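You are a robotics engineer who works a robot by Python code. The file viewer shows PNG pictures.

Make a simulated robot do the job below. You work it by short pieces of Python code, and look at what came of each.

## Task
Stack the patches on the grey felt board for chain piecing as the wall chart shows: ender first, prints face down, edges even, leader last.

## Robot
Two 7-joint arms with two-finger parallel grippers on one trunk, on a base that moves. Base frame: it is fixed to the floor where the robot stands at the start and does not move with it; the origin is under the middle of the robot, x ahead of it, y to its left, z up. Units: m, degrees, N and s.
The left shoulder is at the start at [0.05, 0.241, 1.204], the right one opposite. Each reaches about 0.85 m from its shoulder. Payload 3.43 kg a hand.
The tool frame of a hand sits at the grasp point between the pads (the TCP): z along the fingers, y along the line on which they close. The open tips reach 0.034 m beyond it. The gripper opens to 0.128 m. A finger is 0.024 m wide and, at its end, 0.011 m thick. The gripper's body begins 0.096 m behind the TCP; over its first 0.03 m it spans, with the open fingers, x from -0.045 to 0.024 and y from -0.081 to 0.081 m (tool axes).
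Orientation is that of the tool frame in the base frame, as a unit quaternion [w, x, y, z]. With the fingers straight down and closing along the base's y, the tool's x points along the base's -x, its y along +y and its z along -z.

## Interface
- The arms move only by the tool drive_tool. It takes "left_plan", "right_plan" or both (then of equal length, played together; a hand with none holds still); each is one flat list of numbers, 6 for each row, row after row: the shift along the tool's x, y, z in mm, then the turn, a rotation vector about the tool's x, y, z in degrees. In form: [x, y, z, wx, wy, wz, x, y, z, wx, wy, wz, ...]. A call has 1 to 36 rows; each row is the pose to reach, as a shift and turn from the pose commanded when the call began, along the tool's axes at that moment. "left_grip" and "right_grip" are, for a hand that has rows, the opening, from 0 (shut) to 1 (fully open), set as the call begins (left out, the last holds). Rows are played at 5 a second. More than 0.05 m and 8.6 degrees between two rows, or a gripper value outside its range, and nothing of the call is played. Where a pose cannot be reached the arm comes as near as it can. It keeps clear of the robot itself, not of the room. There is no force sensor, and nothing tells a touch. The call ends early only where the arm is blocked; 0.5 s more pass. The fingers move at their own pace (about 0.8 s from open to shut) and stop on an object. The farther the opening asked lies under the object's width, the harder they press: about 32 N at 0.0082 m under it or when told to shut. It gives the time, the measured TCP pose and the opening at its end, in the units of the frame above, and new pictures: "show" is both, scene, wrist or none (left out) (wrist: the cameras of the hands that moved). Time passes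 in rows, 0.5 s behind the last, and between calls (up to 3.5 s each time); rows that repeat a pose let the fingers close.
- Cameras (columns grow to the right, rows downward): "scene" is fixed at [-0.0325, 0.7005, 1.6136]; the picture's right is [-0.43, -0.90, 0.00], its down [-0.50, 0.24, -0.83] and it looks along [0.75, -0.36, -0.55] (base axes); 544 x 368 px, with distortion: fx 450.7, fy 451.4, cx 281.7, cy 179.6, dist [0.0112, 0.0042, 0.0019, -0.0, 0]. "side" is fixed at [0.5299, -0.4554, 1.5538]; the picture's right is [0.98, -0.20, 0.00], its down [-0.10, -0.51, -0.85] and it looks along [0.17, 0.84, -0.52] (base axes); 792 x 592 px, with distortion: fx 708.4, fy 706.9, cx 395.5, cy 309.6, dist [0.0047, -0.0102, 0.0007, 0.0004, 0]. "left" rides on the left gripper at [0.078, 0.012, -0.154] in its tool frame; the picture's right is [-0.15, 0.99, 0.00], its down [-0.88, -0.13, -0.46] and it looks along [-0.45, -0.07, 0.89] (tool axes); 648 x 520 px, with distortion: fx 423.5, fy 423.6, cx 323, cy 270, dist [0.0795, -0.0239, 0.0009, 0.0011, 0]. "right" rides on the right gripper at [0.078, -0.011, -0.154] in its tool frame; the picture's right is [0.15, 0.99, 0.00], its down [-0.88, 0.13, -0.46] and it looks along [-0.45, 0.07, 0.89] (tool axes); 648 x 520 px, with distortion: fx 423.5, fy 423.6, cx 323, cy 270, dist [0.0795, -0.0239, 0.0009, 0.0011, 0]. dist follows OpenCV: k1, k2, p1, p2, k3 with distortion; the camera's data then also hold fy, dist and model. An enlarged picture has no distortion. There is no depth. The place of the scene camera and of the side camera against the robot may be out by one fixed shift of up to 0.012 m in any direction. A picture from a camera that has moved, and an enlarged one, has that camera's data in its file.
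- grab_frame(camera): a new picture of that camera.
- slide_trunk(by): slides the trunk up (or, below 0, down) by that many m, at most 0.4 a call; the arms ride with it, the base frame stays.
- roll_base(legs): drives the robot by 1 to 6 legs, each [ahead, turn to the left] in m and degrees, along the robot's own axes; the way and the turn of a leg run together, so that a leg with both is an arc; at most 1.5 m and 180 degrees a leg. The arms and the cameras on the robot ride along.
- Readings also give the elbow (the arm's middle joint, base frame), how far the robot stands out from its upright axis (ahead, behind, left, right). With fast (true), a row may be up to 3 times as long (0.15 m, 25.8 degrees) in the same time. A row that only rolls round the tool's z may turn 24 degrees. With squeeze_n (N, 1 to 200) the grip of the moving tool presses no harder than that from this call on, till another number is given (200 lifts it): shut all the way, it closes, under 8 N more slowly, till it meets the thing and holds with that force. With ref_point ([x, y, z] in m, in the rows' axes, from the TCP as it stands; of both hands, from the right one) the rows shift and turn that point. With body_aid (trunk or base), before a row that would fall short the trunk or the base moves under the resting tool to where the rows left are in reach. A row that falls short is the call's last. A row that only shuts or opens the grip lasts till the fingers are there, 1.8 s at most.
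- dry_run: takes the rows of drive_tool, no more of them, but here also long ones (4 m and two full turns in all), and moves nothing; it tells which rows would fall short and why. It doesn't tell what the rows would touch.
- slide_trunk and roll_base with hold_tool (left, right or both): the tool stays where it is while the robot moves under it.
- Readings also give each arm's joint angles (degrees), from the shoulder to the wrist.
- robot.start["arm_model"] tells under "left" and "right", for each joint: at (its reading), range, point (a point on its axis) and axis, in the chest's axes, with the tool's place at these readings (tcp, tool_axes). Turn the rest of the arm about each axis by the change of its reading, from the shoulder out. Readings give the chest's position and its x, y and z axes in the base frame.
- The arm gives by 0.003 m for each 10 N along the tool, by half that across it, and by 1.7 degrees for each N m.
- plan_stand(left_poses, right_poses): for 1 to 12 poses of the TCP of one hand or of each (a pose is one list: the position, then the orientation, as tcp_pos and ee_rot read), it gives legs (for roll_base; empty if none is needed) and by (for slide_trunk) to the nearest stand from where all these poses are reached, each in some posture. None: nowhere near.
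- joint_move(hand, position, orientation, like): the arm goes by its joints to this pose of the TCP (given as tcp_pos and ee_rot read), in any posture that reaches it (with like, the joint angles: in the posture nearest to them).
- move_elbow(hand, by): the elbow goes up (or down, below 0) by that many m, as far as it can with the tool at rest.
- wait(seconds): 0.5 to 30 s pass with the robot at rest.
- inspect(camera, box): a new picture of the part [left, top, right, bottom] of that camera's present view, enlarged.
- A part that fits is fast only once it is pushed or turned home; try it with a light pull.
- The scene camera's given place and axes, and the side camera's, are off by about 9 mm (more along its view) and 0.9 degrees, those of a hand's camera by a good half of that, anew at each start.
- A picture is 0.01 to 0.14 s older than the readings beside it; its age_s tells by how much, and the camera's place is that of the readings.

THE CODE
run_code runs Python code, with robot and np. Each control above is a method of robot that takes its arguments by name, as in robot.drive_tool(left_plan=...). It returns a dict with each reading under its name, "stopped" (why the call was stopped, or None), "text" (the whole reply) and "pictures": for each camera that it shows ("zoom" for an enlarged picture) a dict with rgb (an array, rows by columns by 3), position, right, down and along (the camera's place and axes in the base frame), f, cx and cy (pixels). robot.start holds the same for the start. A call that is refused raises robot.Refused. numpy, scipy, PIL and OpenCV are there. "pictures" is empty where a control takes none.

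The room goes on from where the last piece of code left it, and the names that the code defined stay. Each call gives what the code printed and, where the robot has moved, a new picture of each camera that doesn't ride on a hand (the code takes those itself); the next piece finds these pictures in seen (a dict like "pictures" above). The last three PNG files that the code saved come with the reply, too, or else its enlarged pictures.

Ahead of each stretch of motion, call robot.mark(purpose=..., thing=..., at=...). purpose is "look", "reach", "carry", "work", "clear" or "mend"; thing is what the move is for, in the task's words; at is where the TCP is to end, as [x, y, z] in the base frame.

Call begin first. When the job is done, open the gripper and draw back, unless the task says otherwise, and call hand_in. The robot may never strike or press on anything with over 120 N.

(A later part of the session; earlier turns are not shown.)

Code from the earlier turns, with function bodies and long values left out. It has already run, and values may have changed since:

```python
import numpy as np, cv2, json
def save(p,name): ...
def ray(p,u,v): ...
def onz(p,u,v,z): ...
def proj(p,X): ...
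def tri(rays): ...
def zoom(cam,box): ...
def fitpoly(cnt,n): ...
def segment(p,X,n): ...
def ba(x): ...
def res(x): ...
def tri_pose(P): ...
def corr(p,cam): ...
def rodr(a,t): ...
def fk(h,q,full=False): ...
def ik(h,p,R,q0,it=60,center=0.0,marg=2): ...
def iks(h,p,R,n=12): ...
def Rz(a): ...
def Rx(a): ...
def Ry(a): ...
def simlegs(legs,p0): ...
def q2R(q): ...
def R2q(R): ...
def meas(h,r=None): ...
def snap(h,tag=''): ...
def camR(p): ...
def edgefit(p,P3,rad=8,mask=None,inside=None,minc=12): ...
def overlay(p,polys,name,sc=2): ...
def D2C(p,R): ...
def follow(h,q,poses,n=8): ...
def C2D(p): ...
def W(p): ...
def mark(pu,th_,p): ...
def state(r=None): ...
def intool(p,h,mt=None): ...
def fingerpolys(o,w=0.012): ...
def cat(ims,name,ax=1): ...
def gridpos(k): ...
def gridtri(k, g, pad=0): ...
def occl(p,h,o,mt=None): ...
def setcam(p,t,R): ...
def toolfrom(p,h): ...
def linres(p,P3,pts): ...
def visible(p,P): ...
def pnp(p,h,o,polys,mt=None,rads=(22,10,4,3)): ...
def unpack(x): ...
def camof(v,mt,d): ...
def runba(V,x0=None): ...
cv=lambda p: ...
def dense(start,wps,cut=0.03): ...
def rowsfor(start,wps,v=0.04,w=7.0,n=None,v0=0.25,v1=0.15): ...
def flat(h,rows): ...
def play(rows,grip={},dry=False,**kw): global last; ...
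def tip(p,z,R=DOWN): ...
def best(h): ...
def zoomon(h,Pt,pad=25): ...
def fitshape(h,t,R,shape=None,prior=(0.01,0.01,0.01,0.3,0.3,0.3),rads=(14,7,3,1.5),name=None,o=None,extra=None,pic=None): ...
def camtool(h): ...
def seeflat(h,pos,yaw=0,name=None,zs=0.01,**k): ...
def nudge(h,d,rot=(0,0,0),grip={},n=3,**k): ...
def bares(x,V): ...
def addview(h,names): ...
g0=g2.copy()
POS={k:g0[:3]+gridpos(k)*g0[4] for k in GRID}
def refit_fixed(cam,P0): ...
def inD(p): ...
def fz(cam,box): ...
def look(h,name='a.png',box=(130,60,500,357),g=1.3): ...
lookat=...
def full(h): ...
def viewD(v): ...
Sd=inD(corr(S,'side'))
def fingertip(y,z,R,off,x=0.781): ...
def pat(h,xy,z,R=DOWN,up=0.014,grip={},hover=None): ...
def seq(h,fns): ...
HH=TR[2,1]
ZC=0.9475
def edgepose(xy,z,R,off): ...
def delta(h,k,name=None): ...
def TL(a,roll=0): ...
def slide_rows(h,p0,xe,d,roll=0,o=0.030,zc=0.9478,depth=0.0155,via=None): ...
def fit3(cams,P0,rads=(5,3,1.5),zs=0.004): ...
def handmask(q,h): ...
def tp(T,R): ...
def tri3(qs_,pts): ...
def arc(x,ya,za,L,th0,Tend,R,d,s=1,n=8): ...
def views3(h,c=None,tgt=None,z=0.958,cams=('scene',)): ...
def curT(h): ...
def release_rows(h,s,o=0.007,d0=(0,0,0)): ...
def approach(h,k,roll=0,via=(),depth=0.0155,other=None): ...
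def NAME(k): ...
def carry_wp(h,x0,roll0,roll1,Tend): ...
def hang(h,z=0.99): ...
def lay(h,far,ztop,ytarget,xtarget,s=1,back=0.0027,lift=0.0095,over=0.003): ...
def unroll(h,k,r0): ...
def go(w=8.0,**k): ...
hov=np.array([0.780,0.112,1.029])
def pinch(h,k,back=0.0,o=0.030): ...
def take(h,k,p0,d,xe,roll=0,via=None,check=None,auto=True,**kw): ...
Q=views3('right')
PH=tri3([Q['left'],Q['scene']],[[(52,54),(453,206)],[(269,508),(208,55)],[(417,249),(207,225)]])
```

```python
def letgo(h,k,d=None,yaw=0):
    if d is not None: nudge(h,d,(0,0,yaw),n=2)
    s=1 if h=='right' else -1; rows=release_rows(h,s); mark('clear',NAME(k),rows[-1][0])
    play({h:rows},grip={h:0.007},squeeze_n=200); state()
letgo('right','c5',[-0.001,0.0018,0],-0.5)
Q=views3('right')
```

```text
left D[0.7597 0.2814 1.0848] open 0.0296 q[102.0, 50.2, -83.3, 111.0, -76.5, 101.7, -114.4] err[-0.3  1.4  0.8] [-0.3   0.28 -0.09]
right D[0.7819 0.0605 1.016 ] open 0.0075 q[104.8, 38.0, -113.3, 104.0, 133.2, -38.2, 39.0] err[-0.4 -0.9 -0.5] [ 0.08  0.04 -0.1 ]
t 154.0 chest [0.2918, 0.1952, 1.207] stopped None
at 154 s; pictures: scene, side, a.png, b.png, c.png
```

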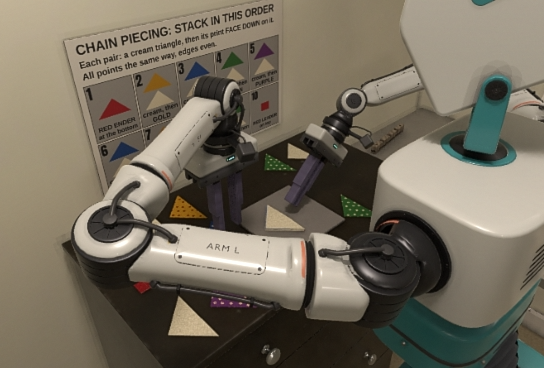

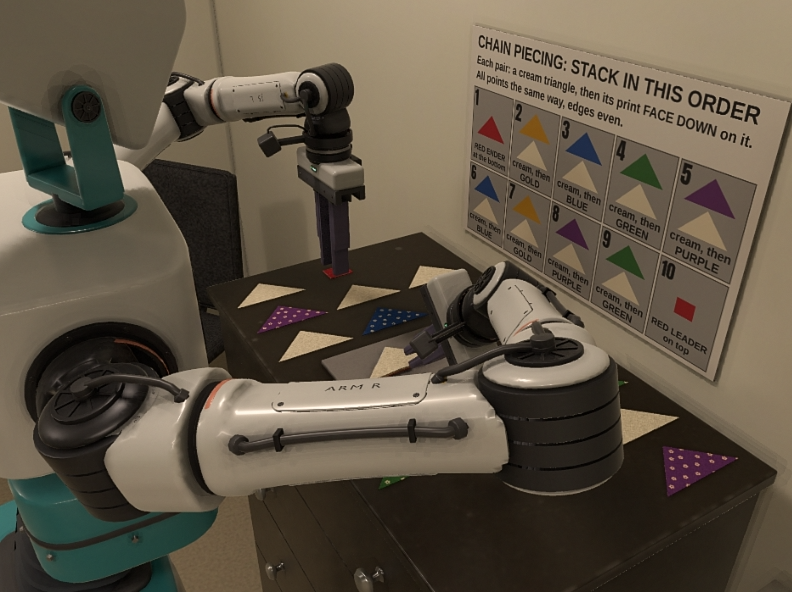

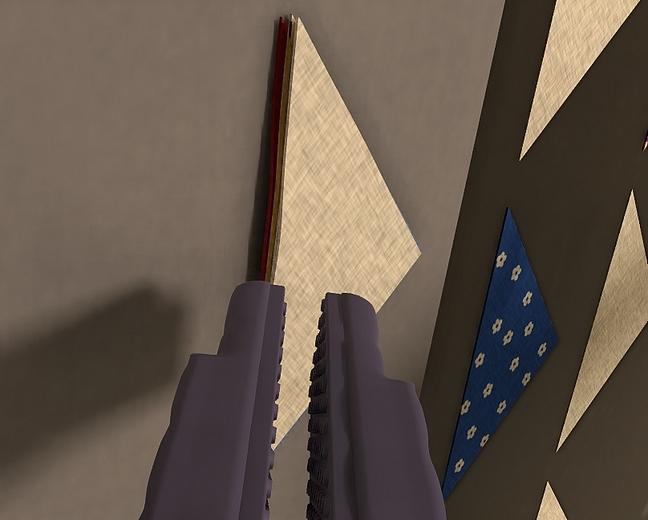

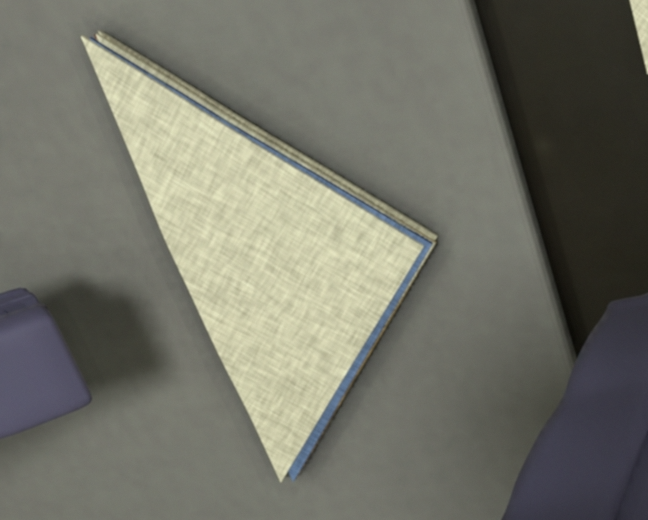

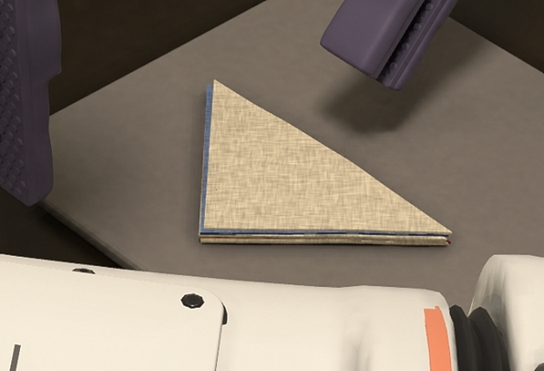

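```python
PH=tri3([Q['left'],Q['scene']],[[(80,36),(453,232)],[(281,482),(214,79)],[(424,244),(205,228)]])
p0,dR=approach('right','greenN',via=[tp([0.77,0.03,1.02],TL(38))])
hov=np.array([0.780,0.112,1.031])
take('right','greenN',p0,dR,0.72,check=carry_wp('right',0.72,0,-180,hov))
```

```text
[0.7181 0.1002 0.9614] [0. 0.]
[0.8427 0.1008 0.9616] [0. 0.]
[0.7794 0.1633 0.9624] [0.2 0.2]
left D[0.7598 0.2812 1.0848] open 0.0296 q[102.1, 50.2, -83.2, 111.0, -76.4, 101.8, -114.3] err[-0.2  1.2  0.8] [-0.3   0.28 -0.09]
right D[ 0.7002 -0.073   0.9974] open 0.0293 q[128.4, 31.6, -127.8, 121.4, 111.8, -63.5, 70.5] err[2.5 0.1 1. ] [0.13 0.12 0.02]
t 156.5 chest [0.2899, 0.1948, 1.2065] stopped None
 in tool [ 0.1 32.6 46.3] D [ 0.6985 -0.0447  0.9488] yaw 0.03 [38, 14, 40] 0.05 | tool-cmd [ 0.9 -3.  -0.6] [ 0.13 -0.02 -0.13]
 cmd = real + [-0.1  1.6  1. ]
65 rows: every row is in reach
 in tool [-1.1 26.  48.1] D [ 0.723  -0.2728  0.9482] yaw 0.16 [30, 15, 40] 0.12 | tool-cmd [ 2.  -1.2  0.9] [0.18 0.05 0.1 ]
overhang 0.0099
left D[0.7599 0.2812 1.0849] open 0.0296 q[102.0, 50.2, -83.3, 111.0, -76.5, 101.7, -114.3] err[-0.1  1.2  0.9] [-0.3   0.28 -0.09]
right D[ 0.721  -0.3148  0.9761] open 0.0017 q[102.6, 80.7, -116.5, 84.3, 139.3, -80.6, -10.1] err[1.1 1.6 0.2] [-0.01 -0.11  0.1 ]
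t 165.5 chest [0.2907, 0.1954, 1.2061] stopped None
at 166 s; pictures: scene, side, a.png, b.png
```

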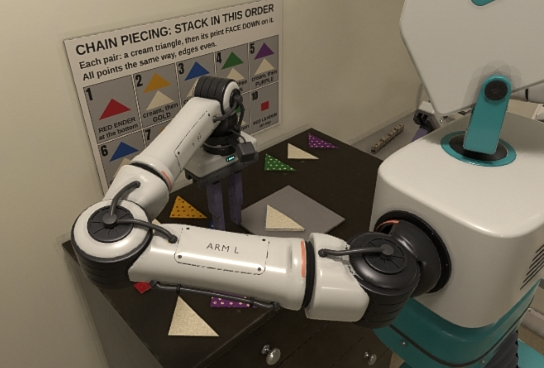

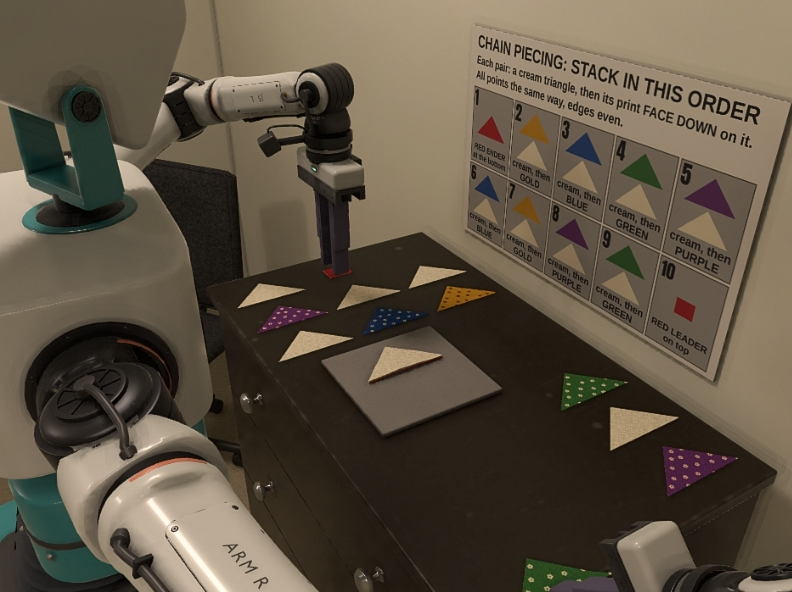

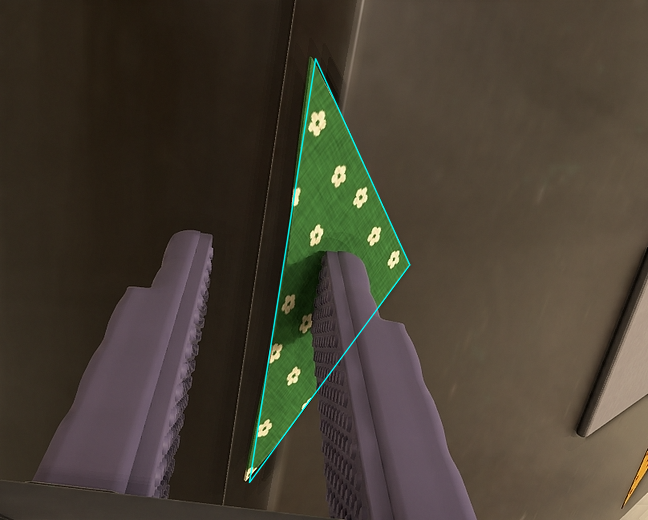

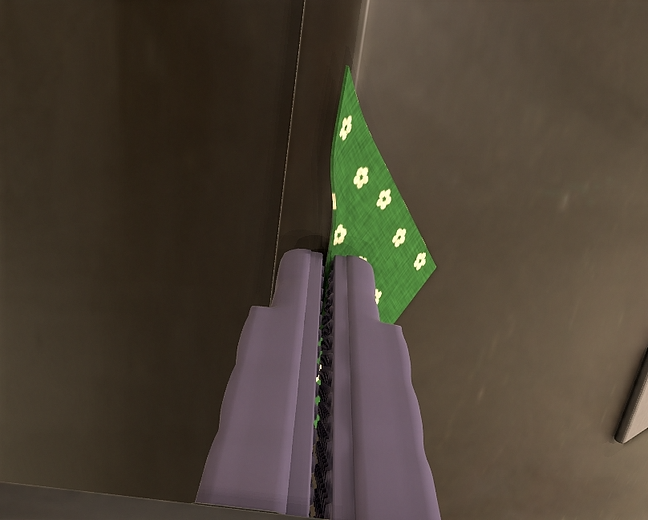

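```python
def carry(h,k,x0,roll,hov,yaw=0):
    wp=carry_wp(h,x0,0,roll,hov); wp[-1]=tp(hov,Rz(yaw)@wp[-1][1]); mark('carry',NAME(k),wp[-1][0]-[0,0,0.055])
    go(**{h:wp}); state()
carry('right','greenN',0.72,-180,hov,yaw=1.2)
Q=hang('right')
```

```text
left D[0.7599 0.2812 1.0848] open 0.0296 q[102.3, 50.1, -83.1, 110.8, -76.2, 102.1, -114.4] err[-0.1  1.2  0.8] [-0.3   0.28 -0.09]
right D[0.7808 0.0868 1.0541] open 0.0017 q[89.8, 36.5, -86.5, 102.0, 115.3, -54.6, -126.3] err[ 0.2 -1.2 -0.9] [ 0.15 -0.3   0.2 ]
t 171.8 chest [0.2906, 0.1966, 1.2043] stopped None
T [0.7794 0.111  1.0315] cmdT [0.78  0.112 1.031]
at 172 s; pictures: scene, side, a.png, b.png, c.png
```

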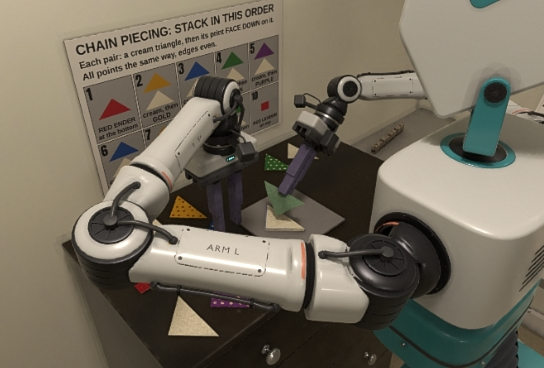

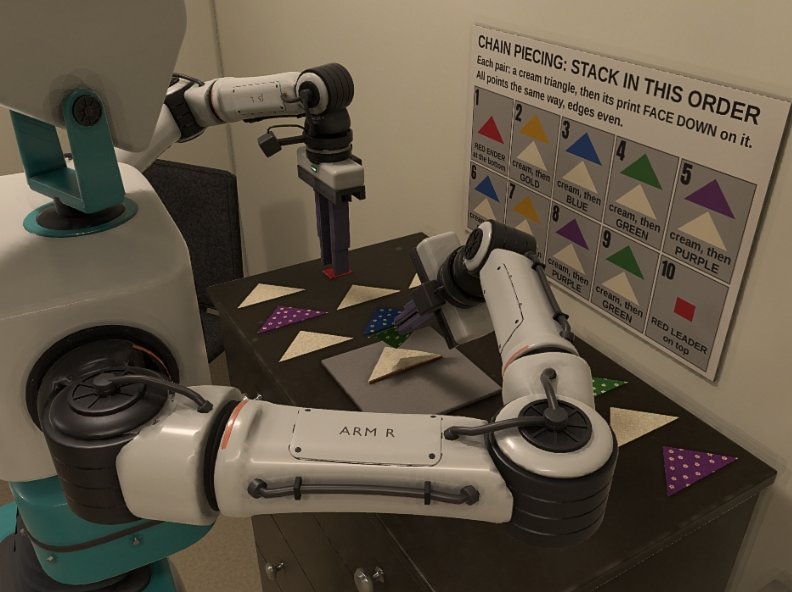

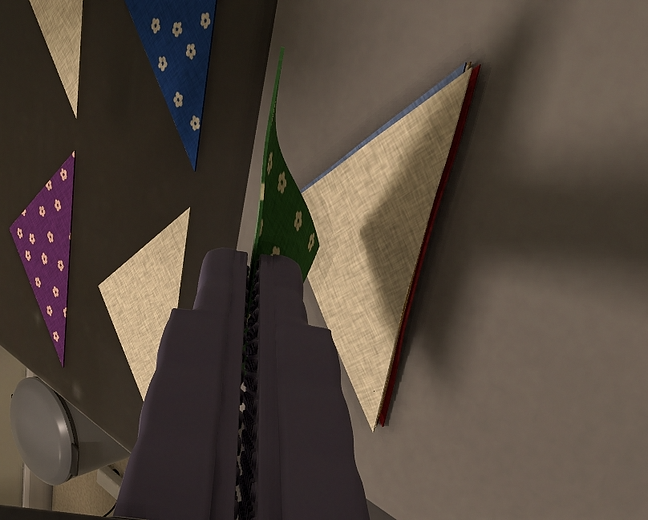

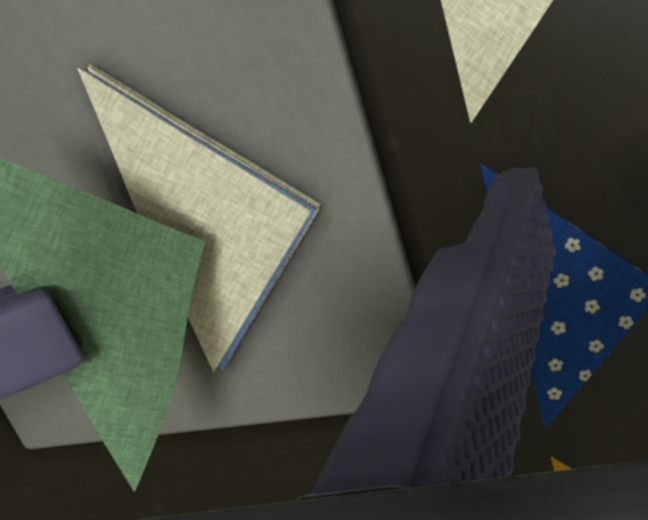

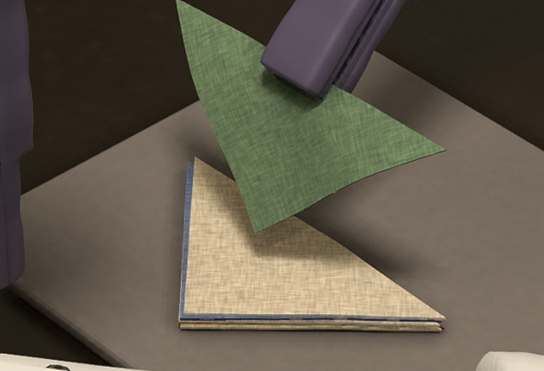

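```python
PH=tri3([Q['left'],Q['scene'],Q['right']],[[(204,240),(255,234),None],[(135,492),(177,-1),(283,45)]])
lay('right',PH[0],0.964,0.164,0.7785,back=0.0042,lift=0.0115,over=0.005)
Q=views3('right')
```

```text
[0.7801 0.1297 0.9777] [0.3 0.3]
[0.8422 0.1095 1.0349] [0.4 1.2 0.8]
L 0.0562 th 71.7 dx 0.0001
left D[0.7599 0.2812 1.0849] open 0.0296 q[102.5, 50.0, -83.0, 110.7, -76.1, 102.2, -114.4] err[-0.1  1.2  0.9] [-0.3   0.28 -0.09]
right D[0.7801 0.0877 0.9996] open 0.0017 q[85.4, 36.4, -90.7, 101.9, 112.4, -49.2, -129.4] err[ 1.2 -0.3  0.1] [ 0.18 -0.15  0.14]
t 174.6 chest [0.2906, 0.1955, 1.202] stopped None
at 175 s; pictures: scene, side, a.png, b.png, c.png
```

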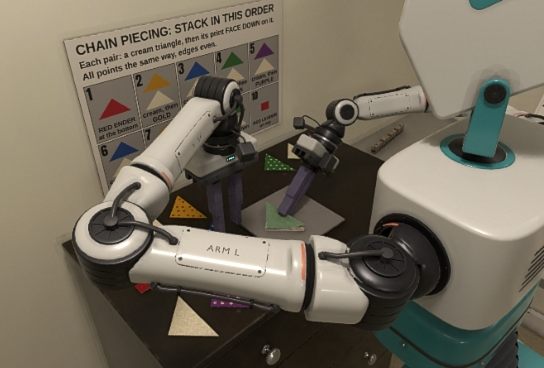

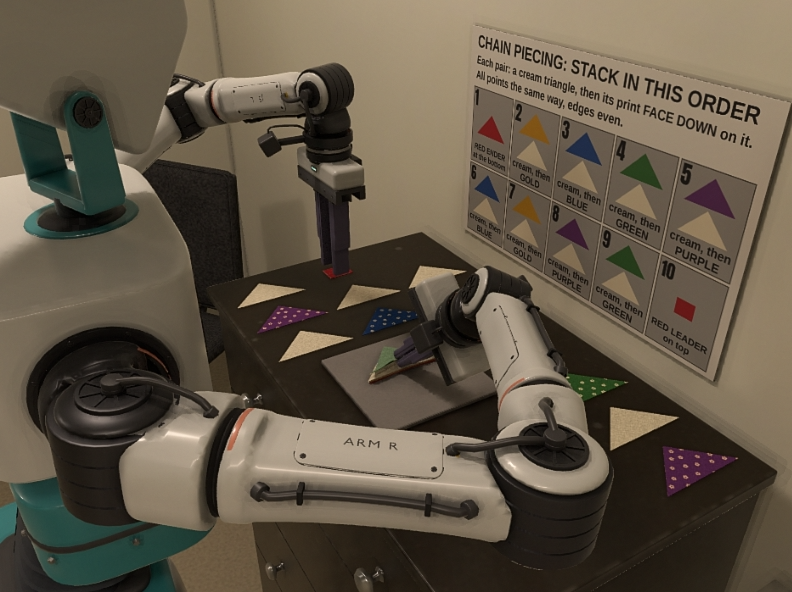

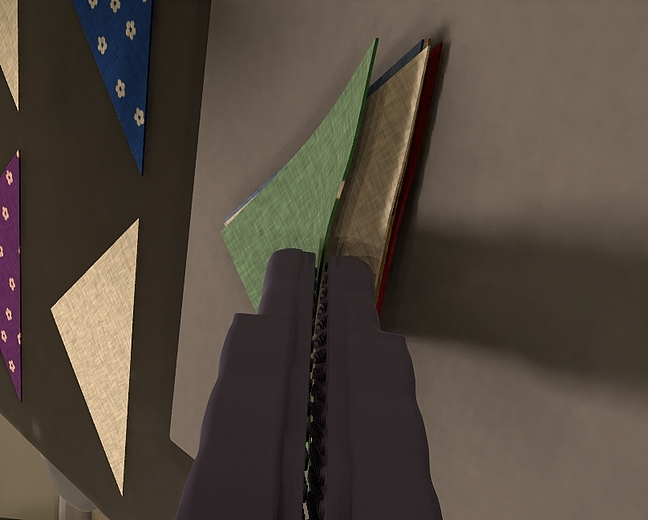

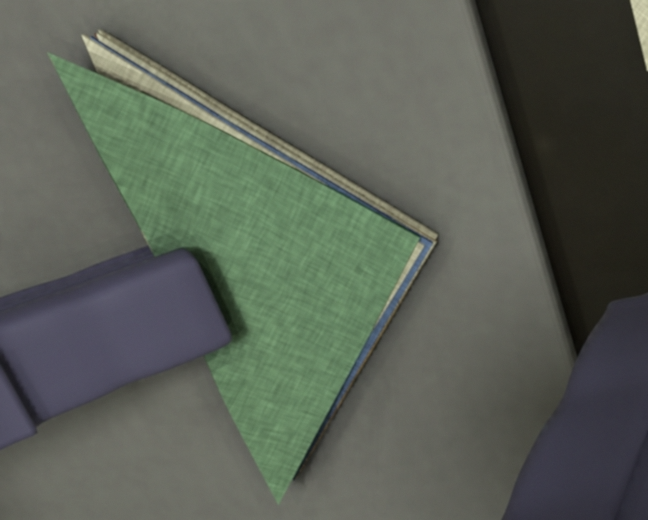

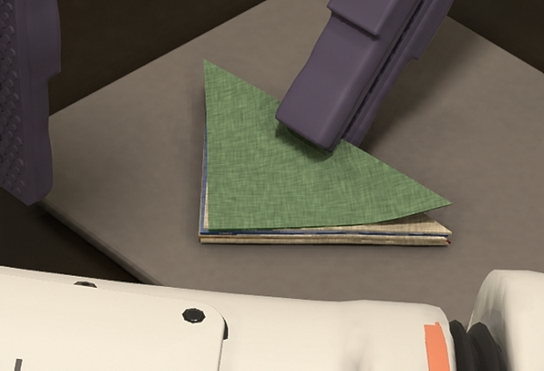

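```python
PH=tri3([Q['left'],Q['scene']],[[(48,53),(454,203)],[(278,503),(203,58)],[(420,237),(208,228)]])
```

```text
[0.7194 0.0992 0.9731] [0.2 0.2]
[0.8412 0.1073 0.9757] [0.2 0.2]
[0.7771 0.1637 0.9641] [0. 0.]
at 175 s; pictures: none, as the robot has not moved
```

```python
nudge('right',[0.0003,0,0],(0,0,-2.7),n=3); state()
Q=views3('right')
```

```text
left D[0.7599 0.2812 1.0848] open 0.0296 q[102.5, 50.0, -83.0, 110.7, -76.0, 102.2, -114.4] err[-0.1  1.2  0.8] [-0.3   0.28 -0.09]
right D[0.7788 0.0865 0.9986] open 0.0017 q[86.2, 37.3, -91.7, 104.2, 109.9, -47.1, -124.9] err[ 0.6 -1.5 -0.9] [ 0.11 -0.12  0.33]
t 175.6 chest [0.2906, 0.1955, 1.202] stopped None
at 176 s; pictures: scene, side, a.png, b.png, c.png
```

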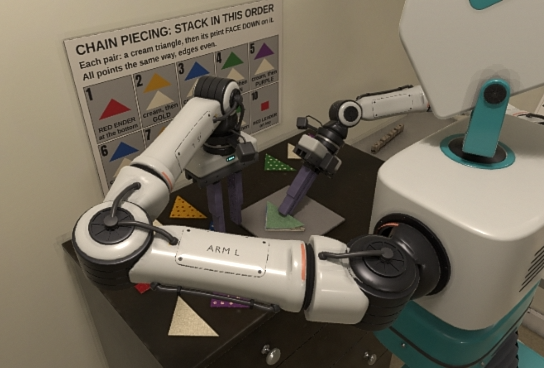

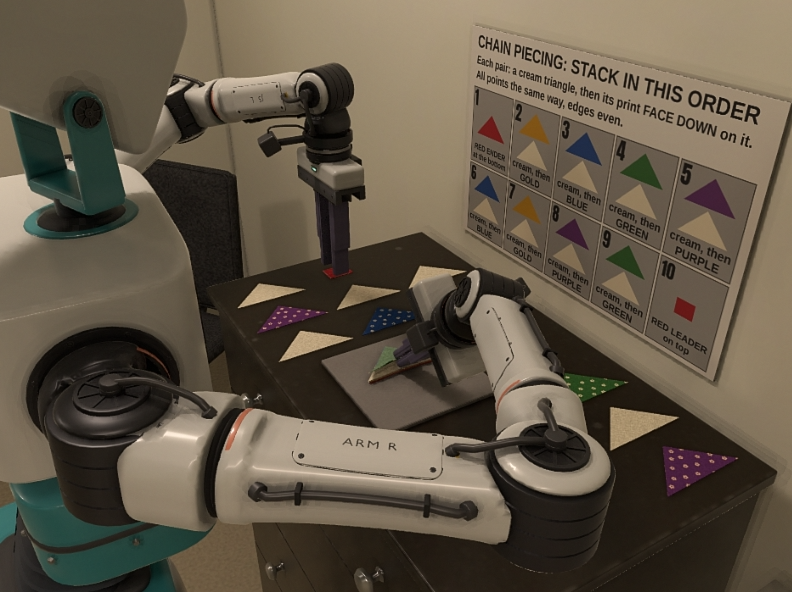

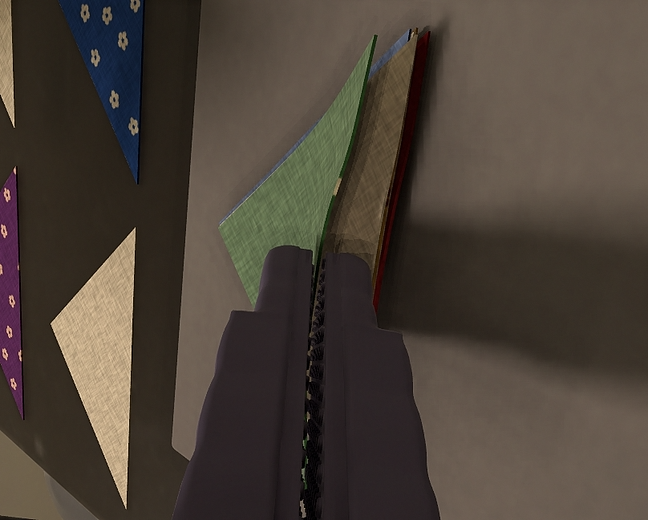

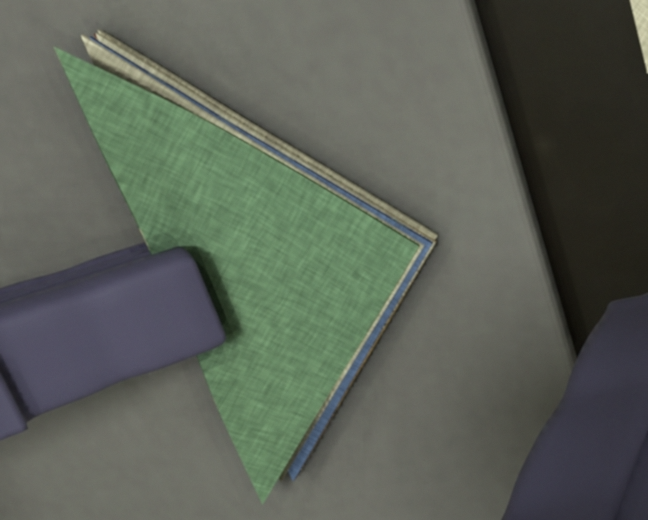

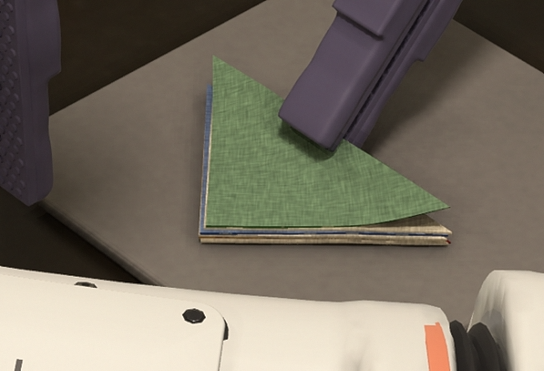

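```python
PH=tri3([Q['left'],Q['scene']],[[(54,46),(449,208)],[(264,503),(213,54)],[(418,245),(207,225)]])
letgo('right','greenN')
Q=views3('right')
```

```text
[0.7181 0.1026 0.974 ] [0.3 0.3]
[0.8408 0.1031 0.9754] [0.2 0.2]
[0.7794 0.1622 0.9632] [0. 0.]
left D[0.7599 0.2812 1.0848] open 0.0296 q[102.5, 50.0, -83.0, 110.7, -76.0, 102.2, -114.4] err[-0.1  1.2  0.8] [-0.3   0.28 -0.09]
right D[0.7776 0.0621 1.0179] open 0.0077 q[86.8, 41.3, -89.2, 105.5, 112.4, -50.5, -127.0] err[-0.5 -0.8  0.4] [ 0.11 -0.12  0.33]
t 177.5 chest [0.2905, 0.1955, 1.202] stopped None
at 177 s; pictures: scene, side, a.png, b.png, c.png
```

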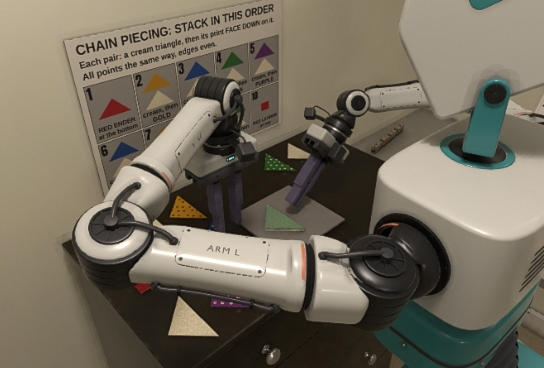

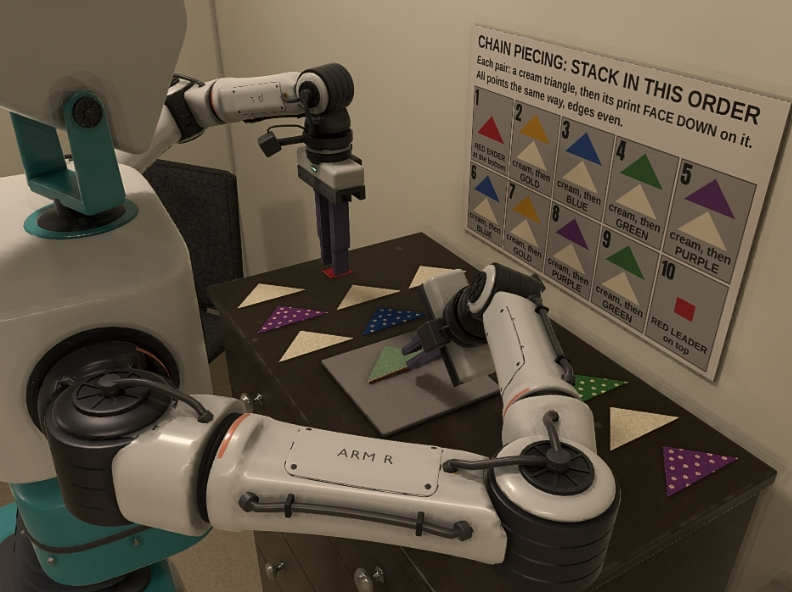

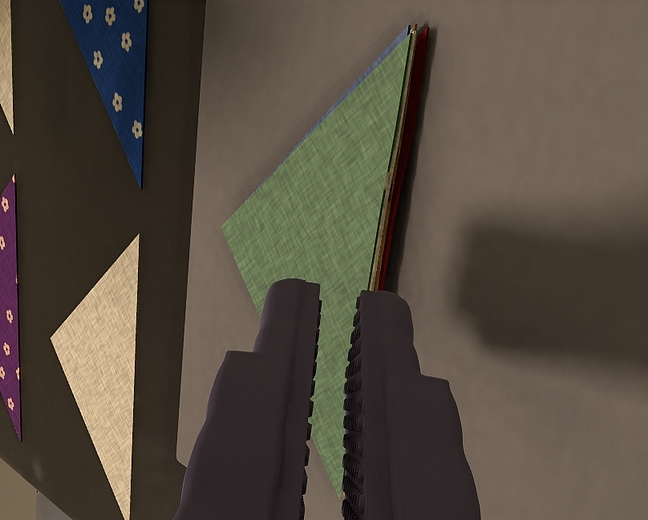

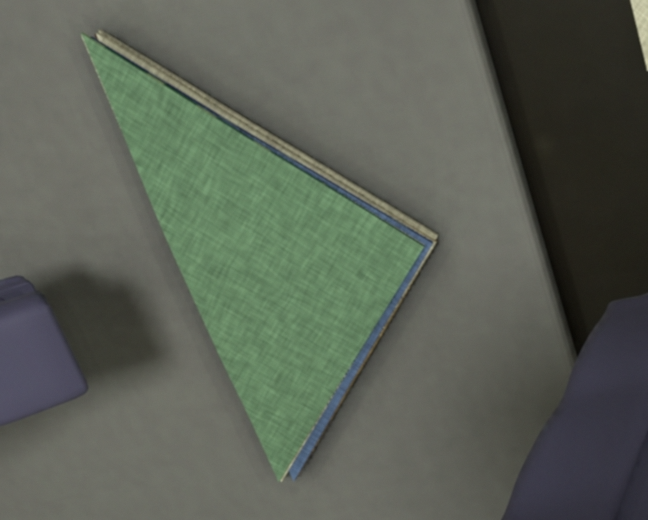

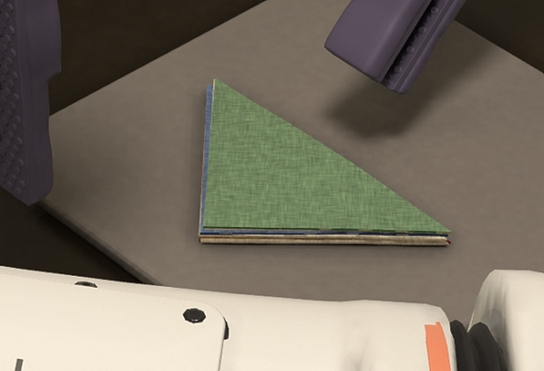

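```python
PH=tri3([Q['left'],Q['scene']],[[(79,33),(452,231)],[(280,483),(216,79)],[(425,246),(204,226)]])
def approach(h,k,roll=0,via=(),depth=0.0155,other=None):
    s=1 if h=='right' else -1; p0=np.array([POS[k][0],POS[k][1]-s*HH+s*depth]); off=s*0.015; R=TL(-s*1.5,roll)
    wp=list(via)+[edgepose(p0,0.99,R,off),edgepose(p0,0.962,R,off)]
    a={h:wp}; a.update(other or {})
    if 'short' in go(dry=True,**a): raise RuntimeError('reach')
    mark('reach',NAME(k),edgepose(p0,ZC,R,off)[0])
    go(grip={h:0.030},sq=200,**a); state()
    return p0,delta(h,k,name='a.png')
v=unroll('right','c5',-180); v[-1]=(np.array([0.90,-0.13,1.045]),v[-1][1])
p0,dR=approach('right','c6',via=v)
hov=np.array([0.780,0.112,1.032])
take('right','c6',p0,dR,0.81,via=[[0.875,-0.162]],check=carry_wp('right',0.81,0,0,hov))
```

```text
[0.7174 0.1015 0.9631] [0.1 0.1]
[0.8443 0.0985 0.9594] [0.2 0.2]
[0.7798 0.1635 0.9631] [0.3 0.3]
27 rows: every row is in reach
left D[0.7598 0.2811 1.0849] open 0.0296 q[102.2, 50.1, -83.2, 110.9, -76.4, 101.9, -114.4] err[-0.2  1.1  0.9] [-0.3   0.28 -0.09]
right D[ 0.9785 -0.1617  0.995 ] open 0.0297 q[98.7, 8.4, -119.2, 26.6, 117.5, -86.4, 11.9] err[ 0.6  1.5 -1.4] [0.01 0.14 0.02]
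t 183.2 chest [0.2904, 0.1958, 1.2063] stopped None
 in tool [ 0.1 30.3 43.6] D [ 0.9789 -0.1335  0.9497] yaw 0.04 [40, 15, 40] 0.03 | tool-cmd [ 1.2  0.7 -2.3] [-0.12  0.13 -0.08]
 cmd = real + [-0.1 -0.6  3.8]
48 rows: every row is in reach
 in tool [16.  19.2  4.7] D [ 0.795  -0.3101  0.9738] yaw 0.05 [36, 2, 3] 0.07 | tool-cmd [ 1.  -0.9 -1.9] [-0.05  0.02 -0.16]
overhang 0.0473
Traceback (most recent call last):
  File "code79", line 14, in <module>
    take('right','c6',p0,dR,0.81,via=[[0.875,-0.162]],check=carry_wp('right',0.81,0,0,hov))
    ~~~~^^^^^^^^^^^^^^^^^^^^^^^^^^^^^^^^^^^^^^^^^^^^^^^^^^^^^^^^^^^^^^^^^^^^^^^^^^^^^^^^^^^
  File "code68", line 15, in take
    if abs(ov-(dep-0.003))>0.007 or abs(yaw)>4: raise RuntimeError('check the slide')
                                                ^^^^^^^^^^^^^^^^^^^^^^^^^^^^^^^^^^^^^
RuntimeError: check the slide
at 189 s; pictures: scene, side, a.png
```

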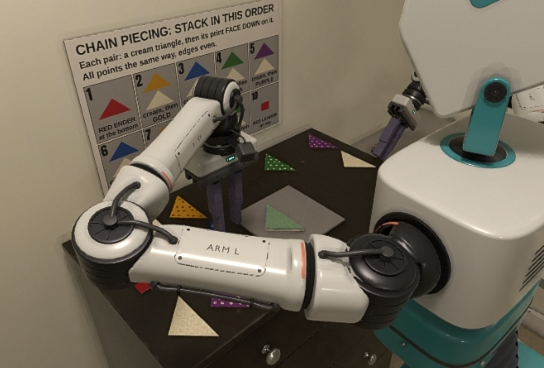

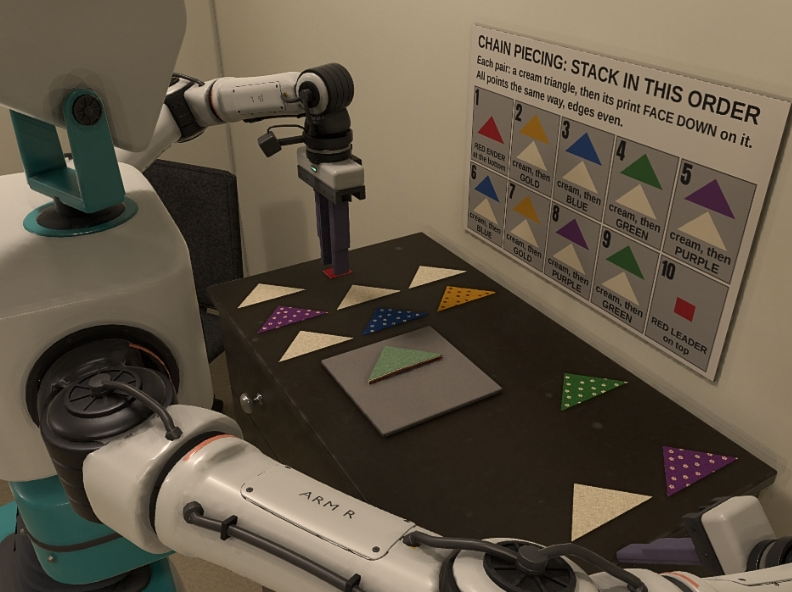

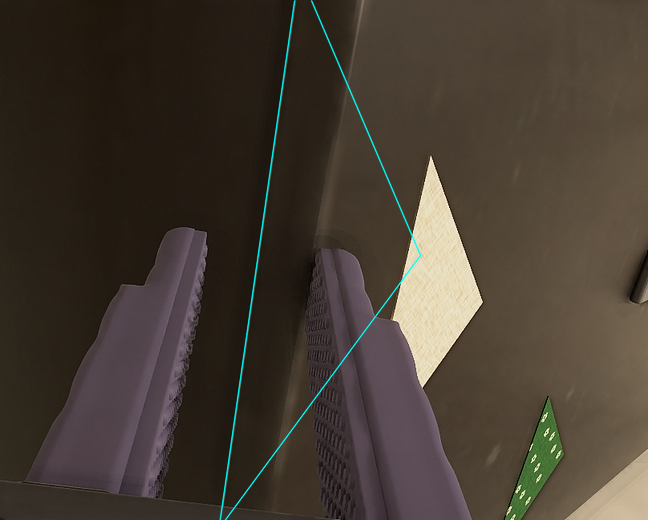

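```python
P=np.array([onz(Sd,*uv,g0[2]) for uv in[(572,543),(652,496),(573,484)]]); t=tri_pose(P); print(P.round(4),t)
c=np.r_[(t['m']+t['apex'])/2,g0[2]]; qs=lookat('side',c,'b.png'); P=fit3([(qs,None)],P,zs=1e-5); t=tri_pose(P); print(t); overlay(qs,[P],'b.png',1)
POS['c6']=np.r_[(t['m']+t['apex'])/2,g0[2]]; yaw6=t['ang']-90; print(POS['c6'],yaw6)
```

```text
[[ 0.7752 -0.2486  0.9482]
 [ 0.9011 -0.2447  0.9482]
 [ 0.8363 -0.1839  0.9482]] {'c': array([ 0.8375309 , -0.22574595]), 'm': array([ 0.83814487, -0.24665902]), 'apex': array([ 0.83630296, -0.1839198 ]), 'ang': np.float64(91.80804960148829), 'hyp': np.float64(0.12589887085607807), 'h': np.float64(0.06276609156802095)}
{'c': array([ 0.83828609, -0.22538534]), 'm': array([ 0.83843499, -0.24619438]), 'apex': array([ 0.8379883 , -0.18376724]), 'ang': np.float64(90.44766802463656), 'hyp': np.float64(0.12478555559778655), 'h': np.float64(0.06242872430903391)}
[ 0.83821165 -0.21498081  0.9482491 ] 0.4476680246365561
at 189 s; pictures: b.png
```

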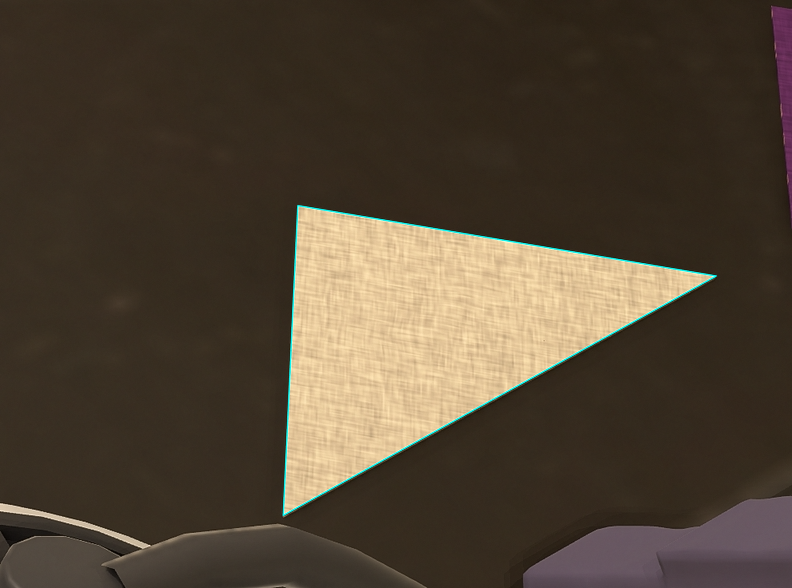

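```python
def approach2(h,k,via,purpose='reach',depth=0.0155,other=None,hz=0.962):
    s=1 if h=='right' else -1; p0=np.array([POS[k][0],POS[k][1]-s*HH+s*depth]); off=s*0.015; R=TL(-s*1.5)
    a={h:list(via)+[edgepose(p0,0.985,R,off),edgepose(p0,hz,R,off)]}; a.update(other or {})
    if 'short' in go(dry=True,**a): raise RuntimeError('reach')
    mark(purpose,NAME(k),edgepose(p0,ZC,R,off)[0]); go(grip={h:0.030},sq=200,**a); state()
    d=delta(h,k,name='a.png'); d[2]=min(d[2],1.6e-3); return p0,d
p0,dR=approach2('right','c6',[(*tp(curT('right')+[0.004,-0.002,0.045],TL(35)),0.015)],'mend')
take('right','c6',p0,dR,0.825,check=carry_wp('right',0.82,0,0,hov))
```

```text
10 rows: every row is in reach
left D[0.7599 0.2812 1.0849] open 0.0296 q[102.0, 50.2, -83.3, 111.1, -76.6, 101.7, -114.3] err[-0.1  1.2  0.9] [-0.3   0.28 -0.09]
right D[ 0.8398 -0.2442  0.9972] open 0.0297 q[114.4, 45.7, -122.1, 86.9, 106.8, -78.2, 31.7] err[1.6 0.5 0.8] [0.11 0.01 0.02]
t 191.5 chest [0.2909, 0.1971, 1.2084] stopped None
 in tool [ 0.6 32.1 45.8] D [ 0.8397 -0.2151  0.9491] yaw 0.46 [40, 14, 40] 0.02 | tool-cmd [ 2.  -1.3 -0.7] [ 0.04  0.06 -0.18]
 cmd = real + [-0.6  1.1  1.5]
39 rows: every row is in reach
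 in tool [-0.  26.3 48.5] D [ 0.8269 -0.2721  0.9487] yaw 0.37 [25, 14, 40] 0.08 | tool-cmd [ 2.3 -0.5  1. ] [ 0.2  -0.33 -0.13]
overhang 0.0092
left D[0.7599 0.2812 1.0849] open 0.0296 q[102.4, 50.2, -83.4, 110.9, -76.3, 101.8, -114.4] err[-0.1  1.2  0.9] [-0.3   0.28 -0.09]
right D[ 0.8244 -0.3174  0.9754] open 0.002 q[92.4, 59.4, -108.4, 55.4, 145.0, -86.8, -15.1] err[-0.  -0.4 -1. ] [-0.04 -0.26  0.16]
t 198.9 chest [0.292, 0.1954, 1.2052] stopped None
at 199 s; pictures: scene, side, a.png, b.png
```

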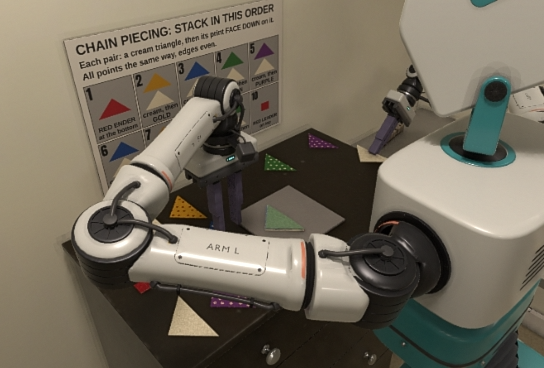

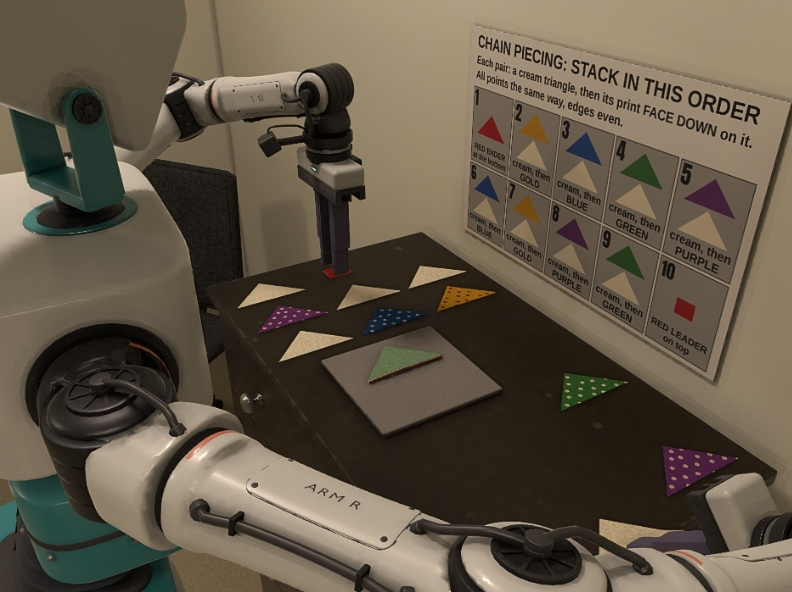

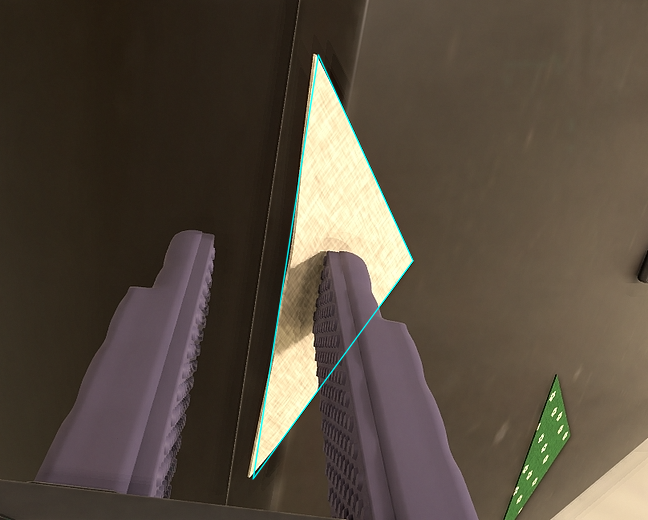

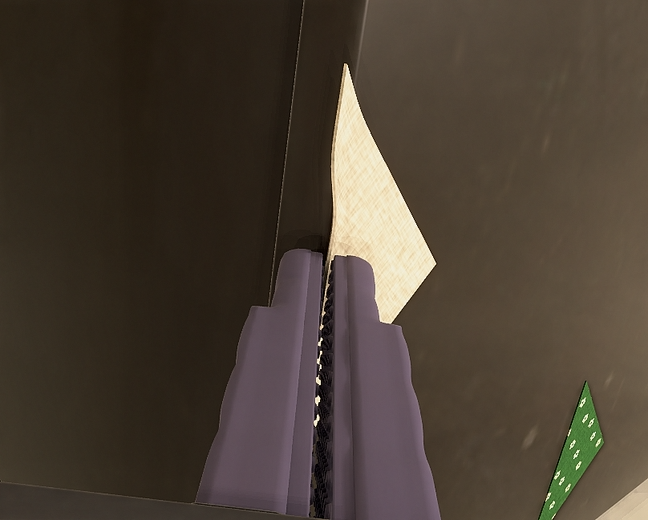

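```python
carry('right','c6',0.82,0,hov)
Q=hang('right')
```

```text
left D[0.7598 0.2811 1.0849] open 0.0296 q[102.5, 50.1, -83.3, 110.8, -76.2, 101.9, -114.4] err[-0.2  1.1  0.9] [-0.3   0.28 -0.09]
right D[0.7787 0.0877 1.0558] open 0.002 q[107.5, 34.7, -108.8, 103.2, 132.7, -41.4, 45.5] err[-1.3 -0.3 -0.2] [0.12 0.02 0.03]
t 202.3 chest [0.2911, 0.1966, 1.2044] stopped None
T [0.7796 0.1114 1.0308] cmdT [0.78  0.112 1.032]
at 202 s; pictures: scene, side, a.png, b.png, c.png
```

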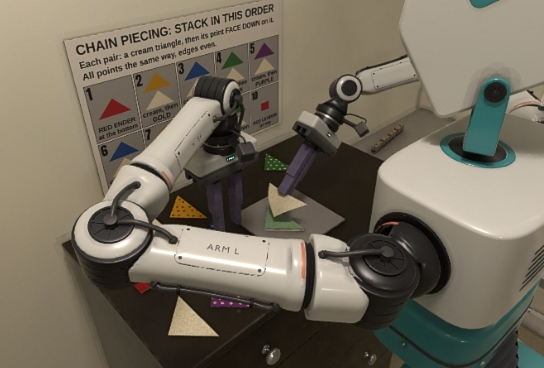

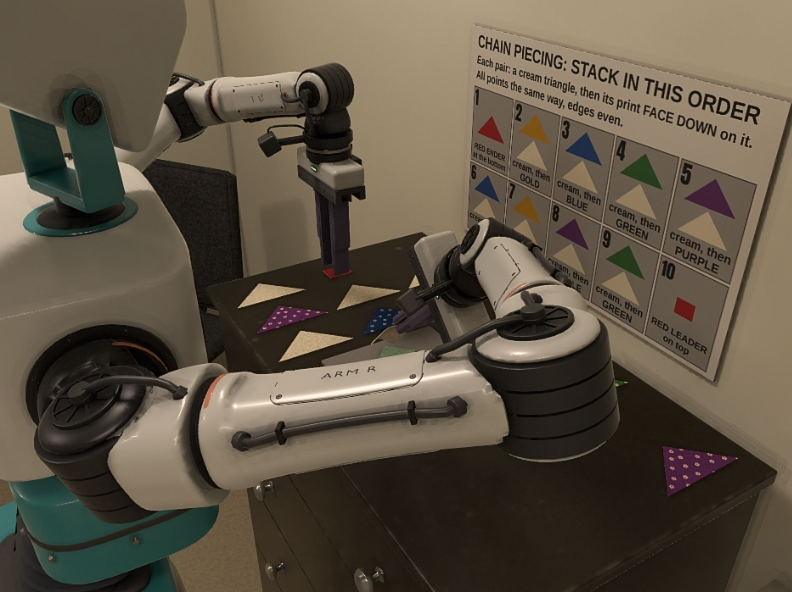

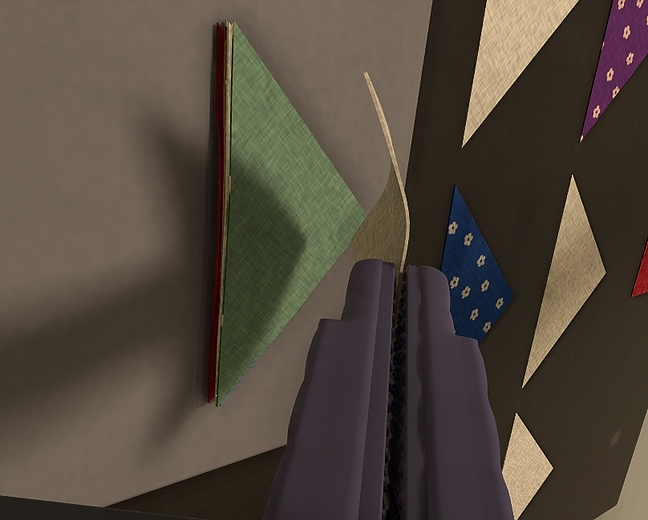

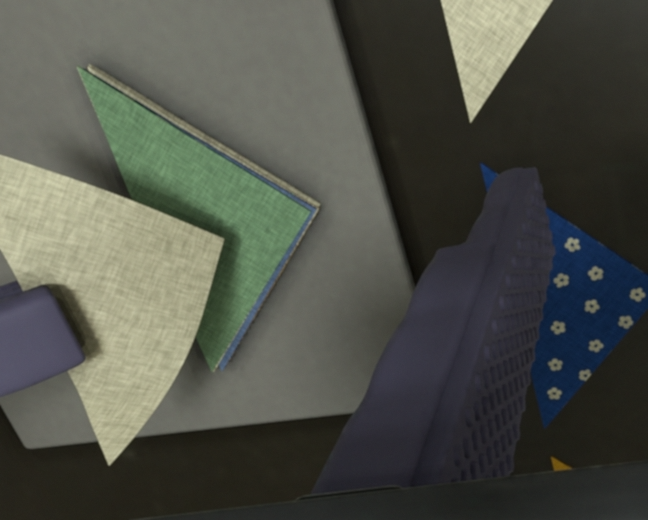

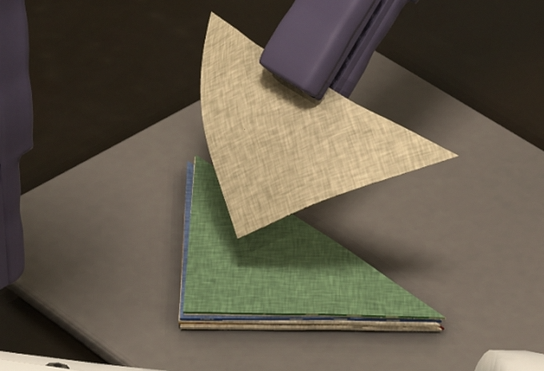

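```python
PH=tri3([Q['left'],Q['scene']],[[(224,238),(237,238)],[(108,466),(211,11)]])
lay('right',PH[0],0.965,0.1628,0.7795,back=0.0036,lift=0.0115)
Q=views3('right')
```

```text
[0.7789 0.1393 0.9818] [0.2 0.2]
[0.8383 0.0958 1.0248] [0.3 0.3]
L 0.0571 th 61.5 dx -0.0011
left D[0.7599 0.2812 1.0848] open 0.0296 q[102.3, 50.2, -83.4, 111.0, -76.3, 101.8, -114.4] err[-0.1  1.2  0.8] [-0.3   0.28 -0.09]
right D[0.78   0.0845 1.0006] open 0.002 q[101.4, 34.6, -111.5, 102.8, 129.4, -36.6, 42.1] err[-0.7 -0.7  0.1] [ 0.09 -0.13  0.09]
t 204.4 chest [0.2914, 0.1959, 1.2048] stopped None
at 204 s; pictures: scene, side, a.png, b.png, c.png
```

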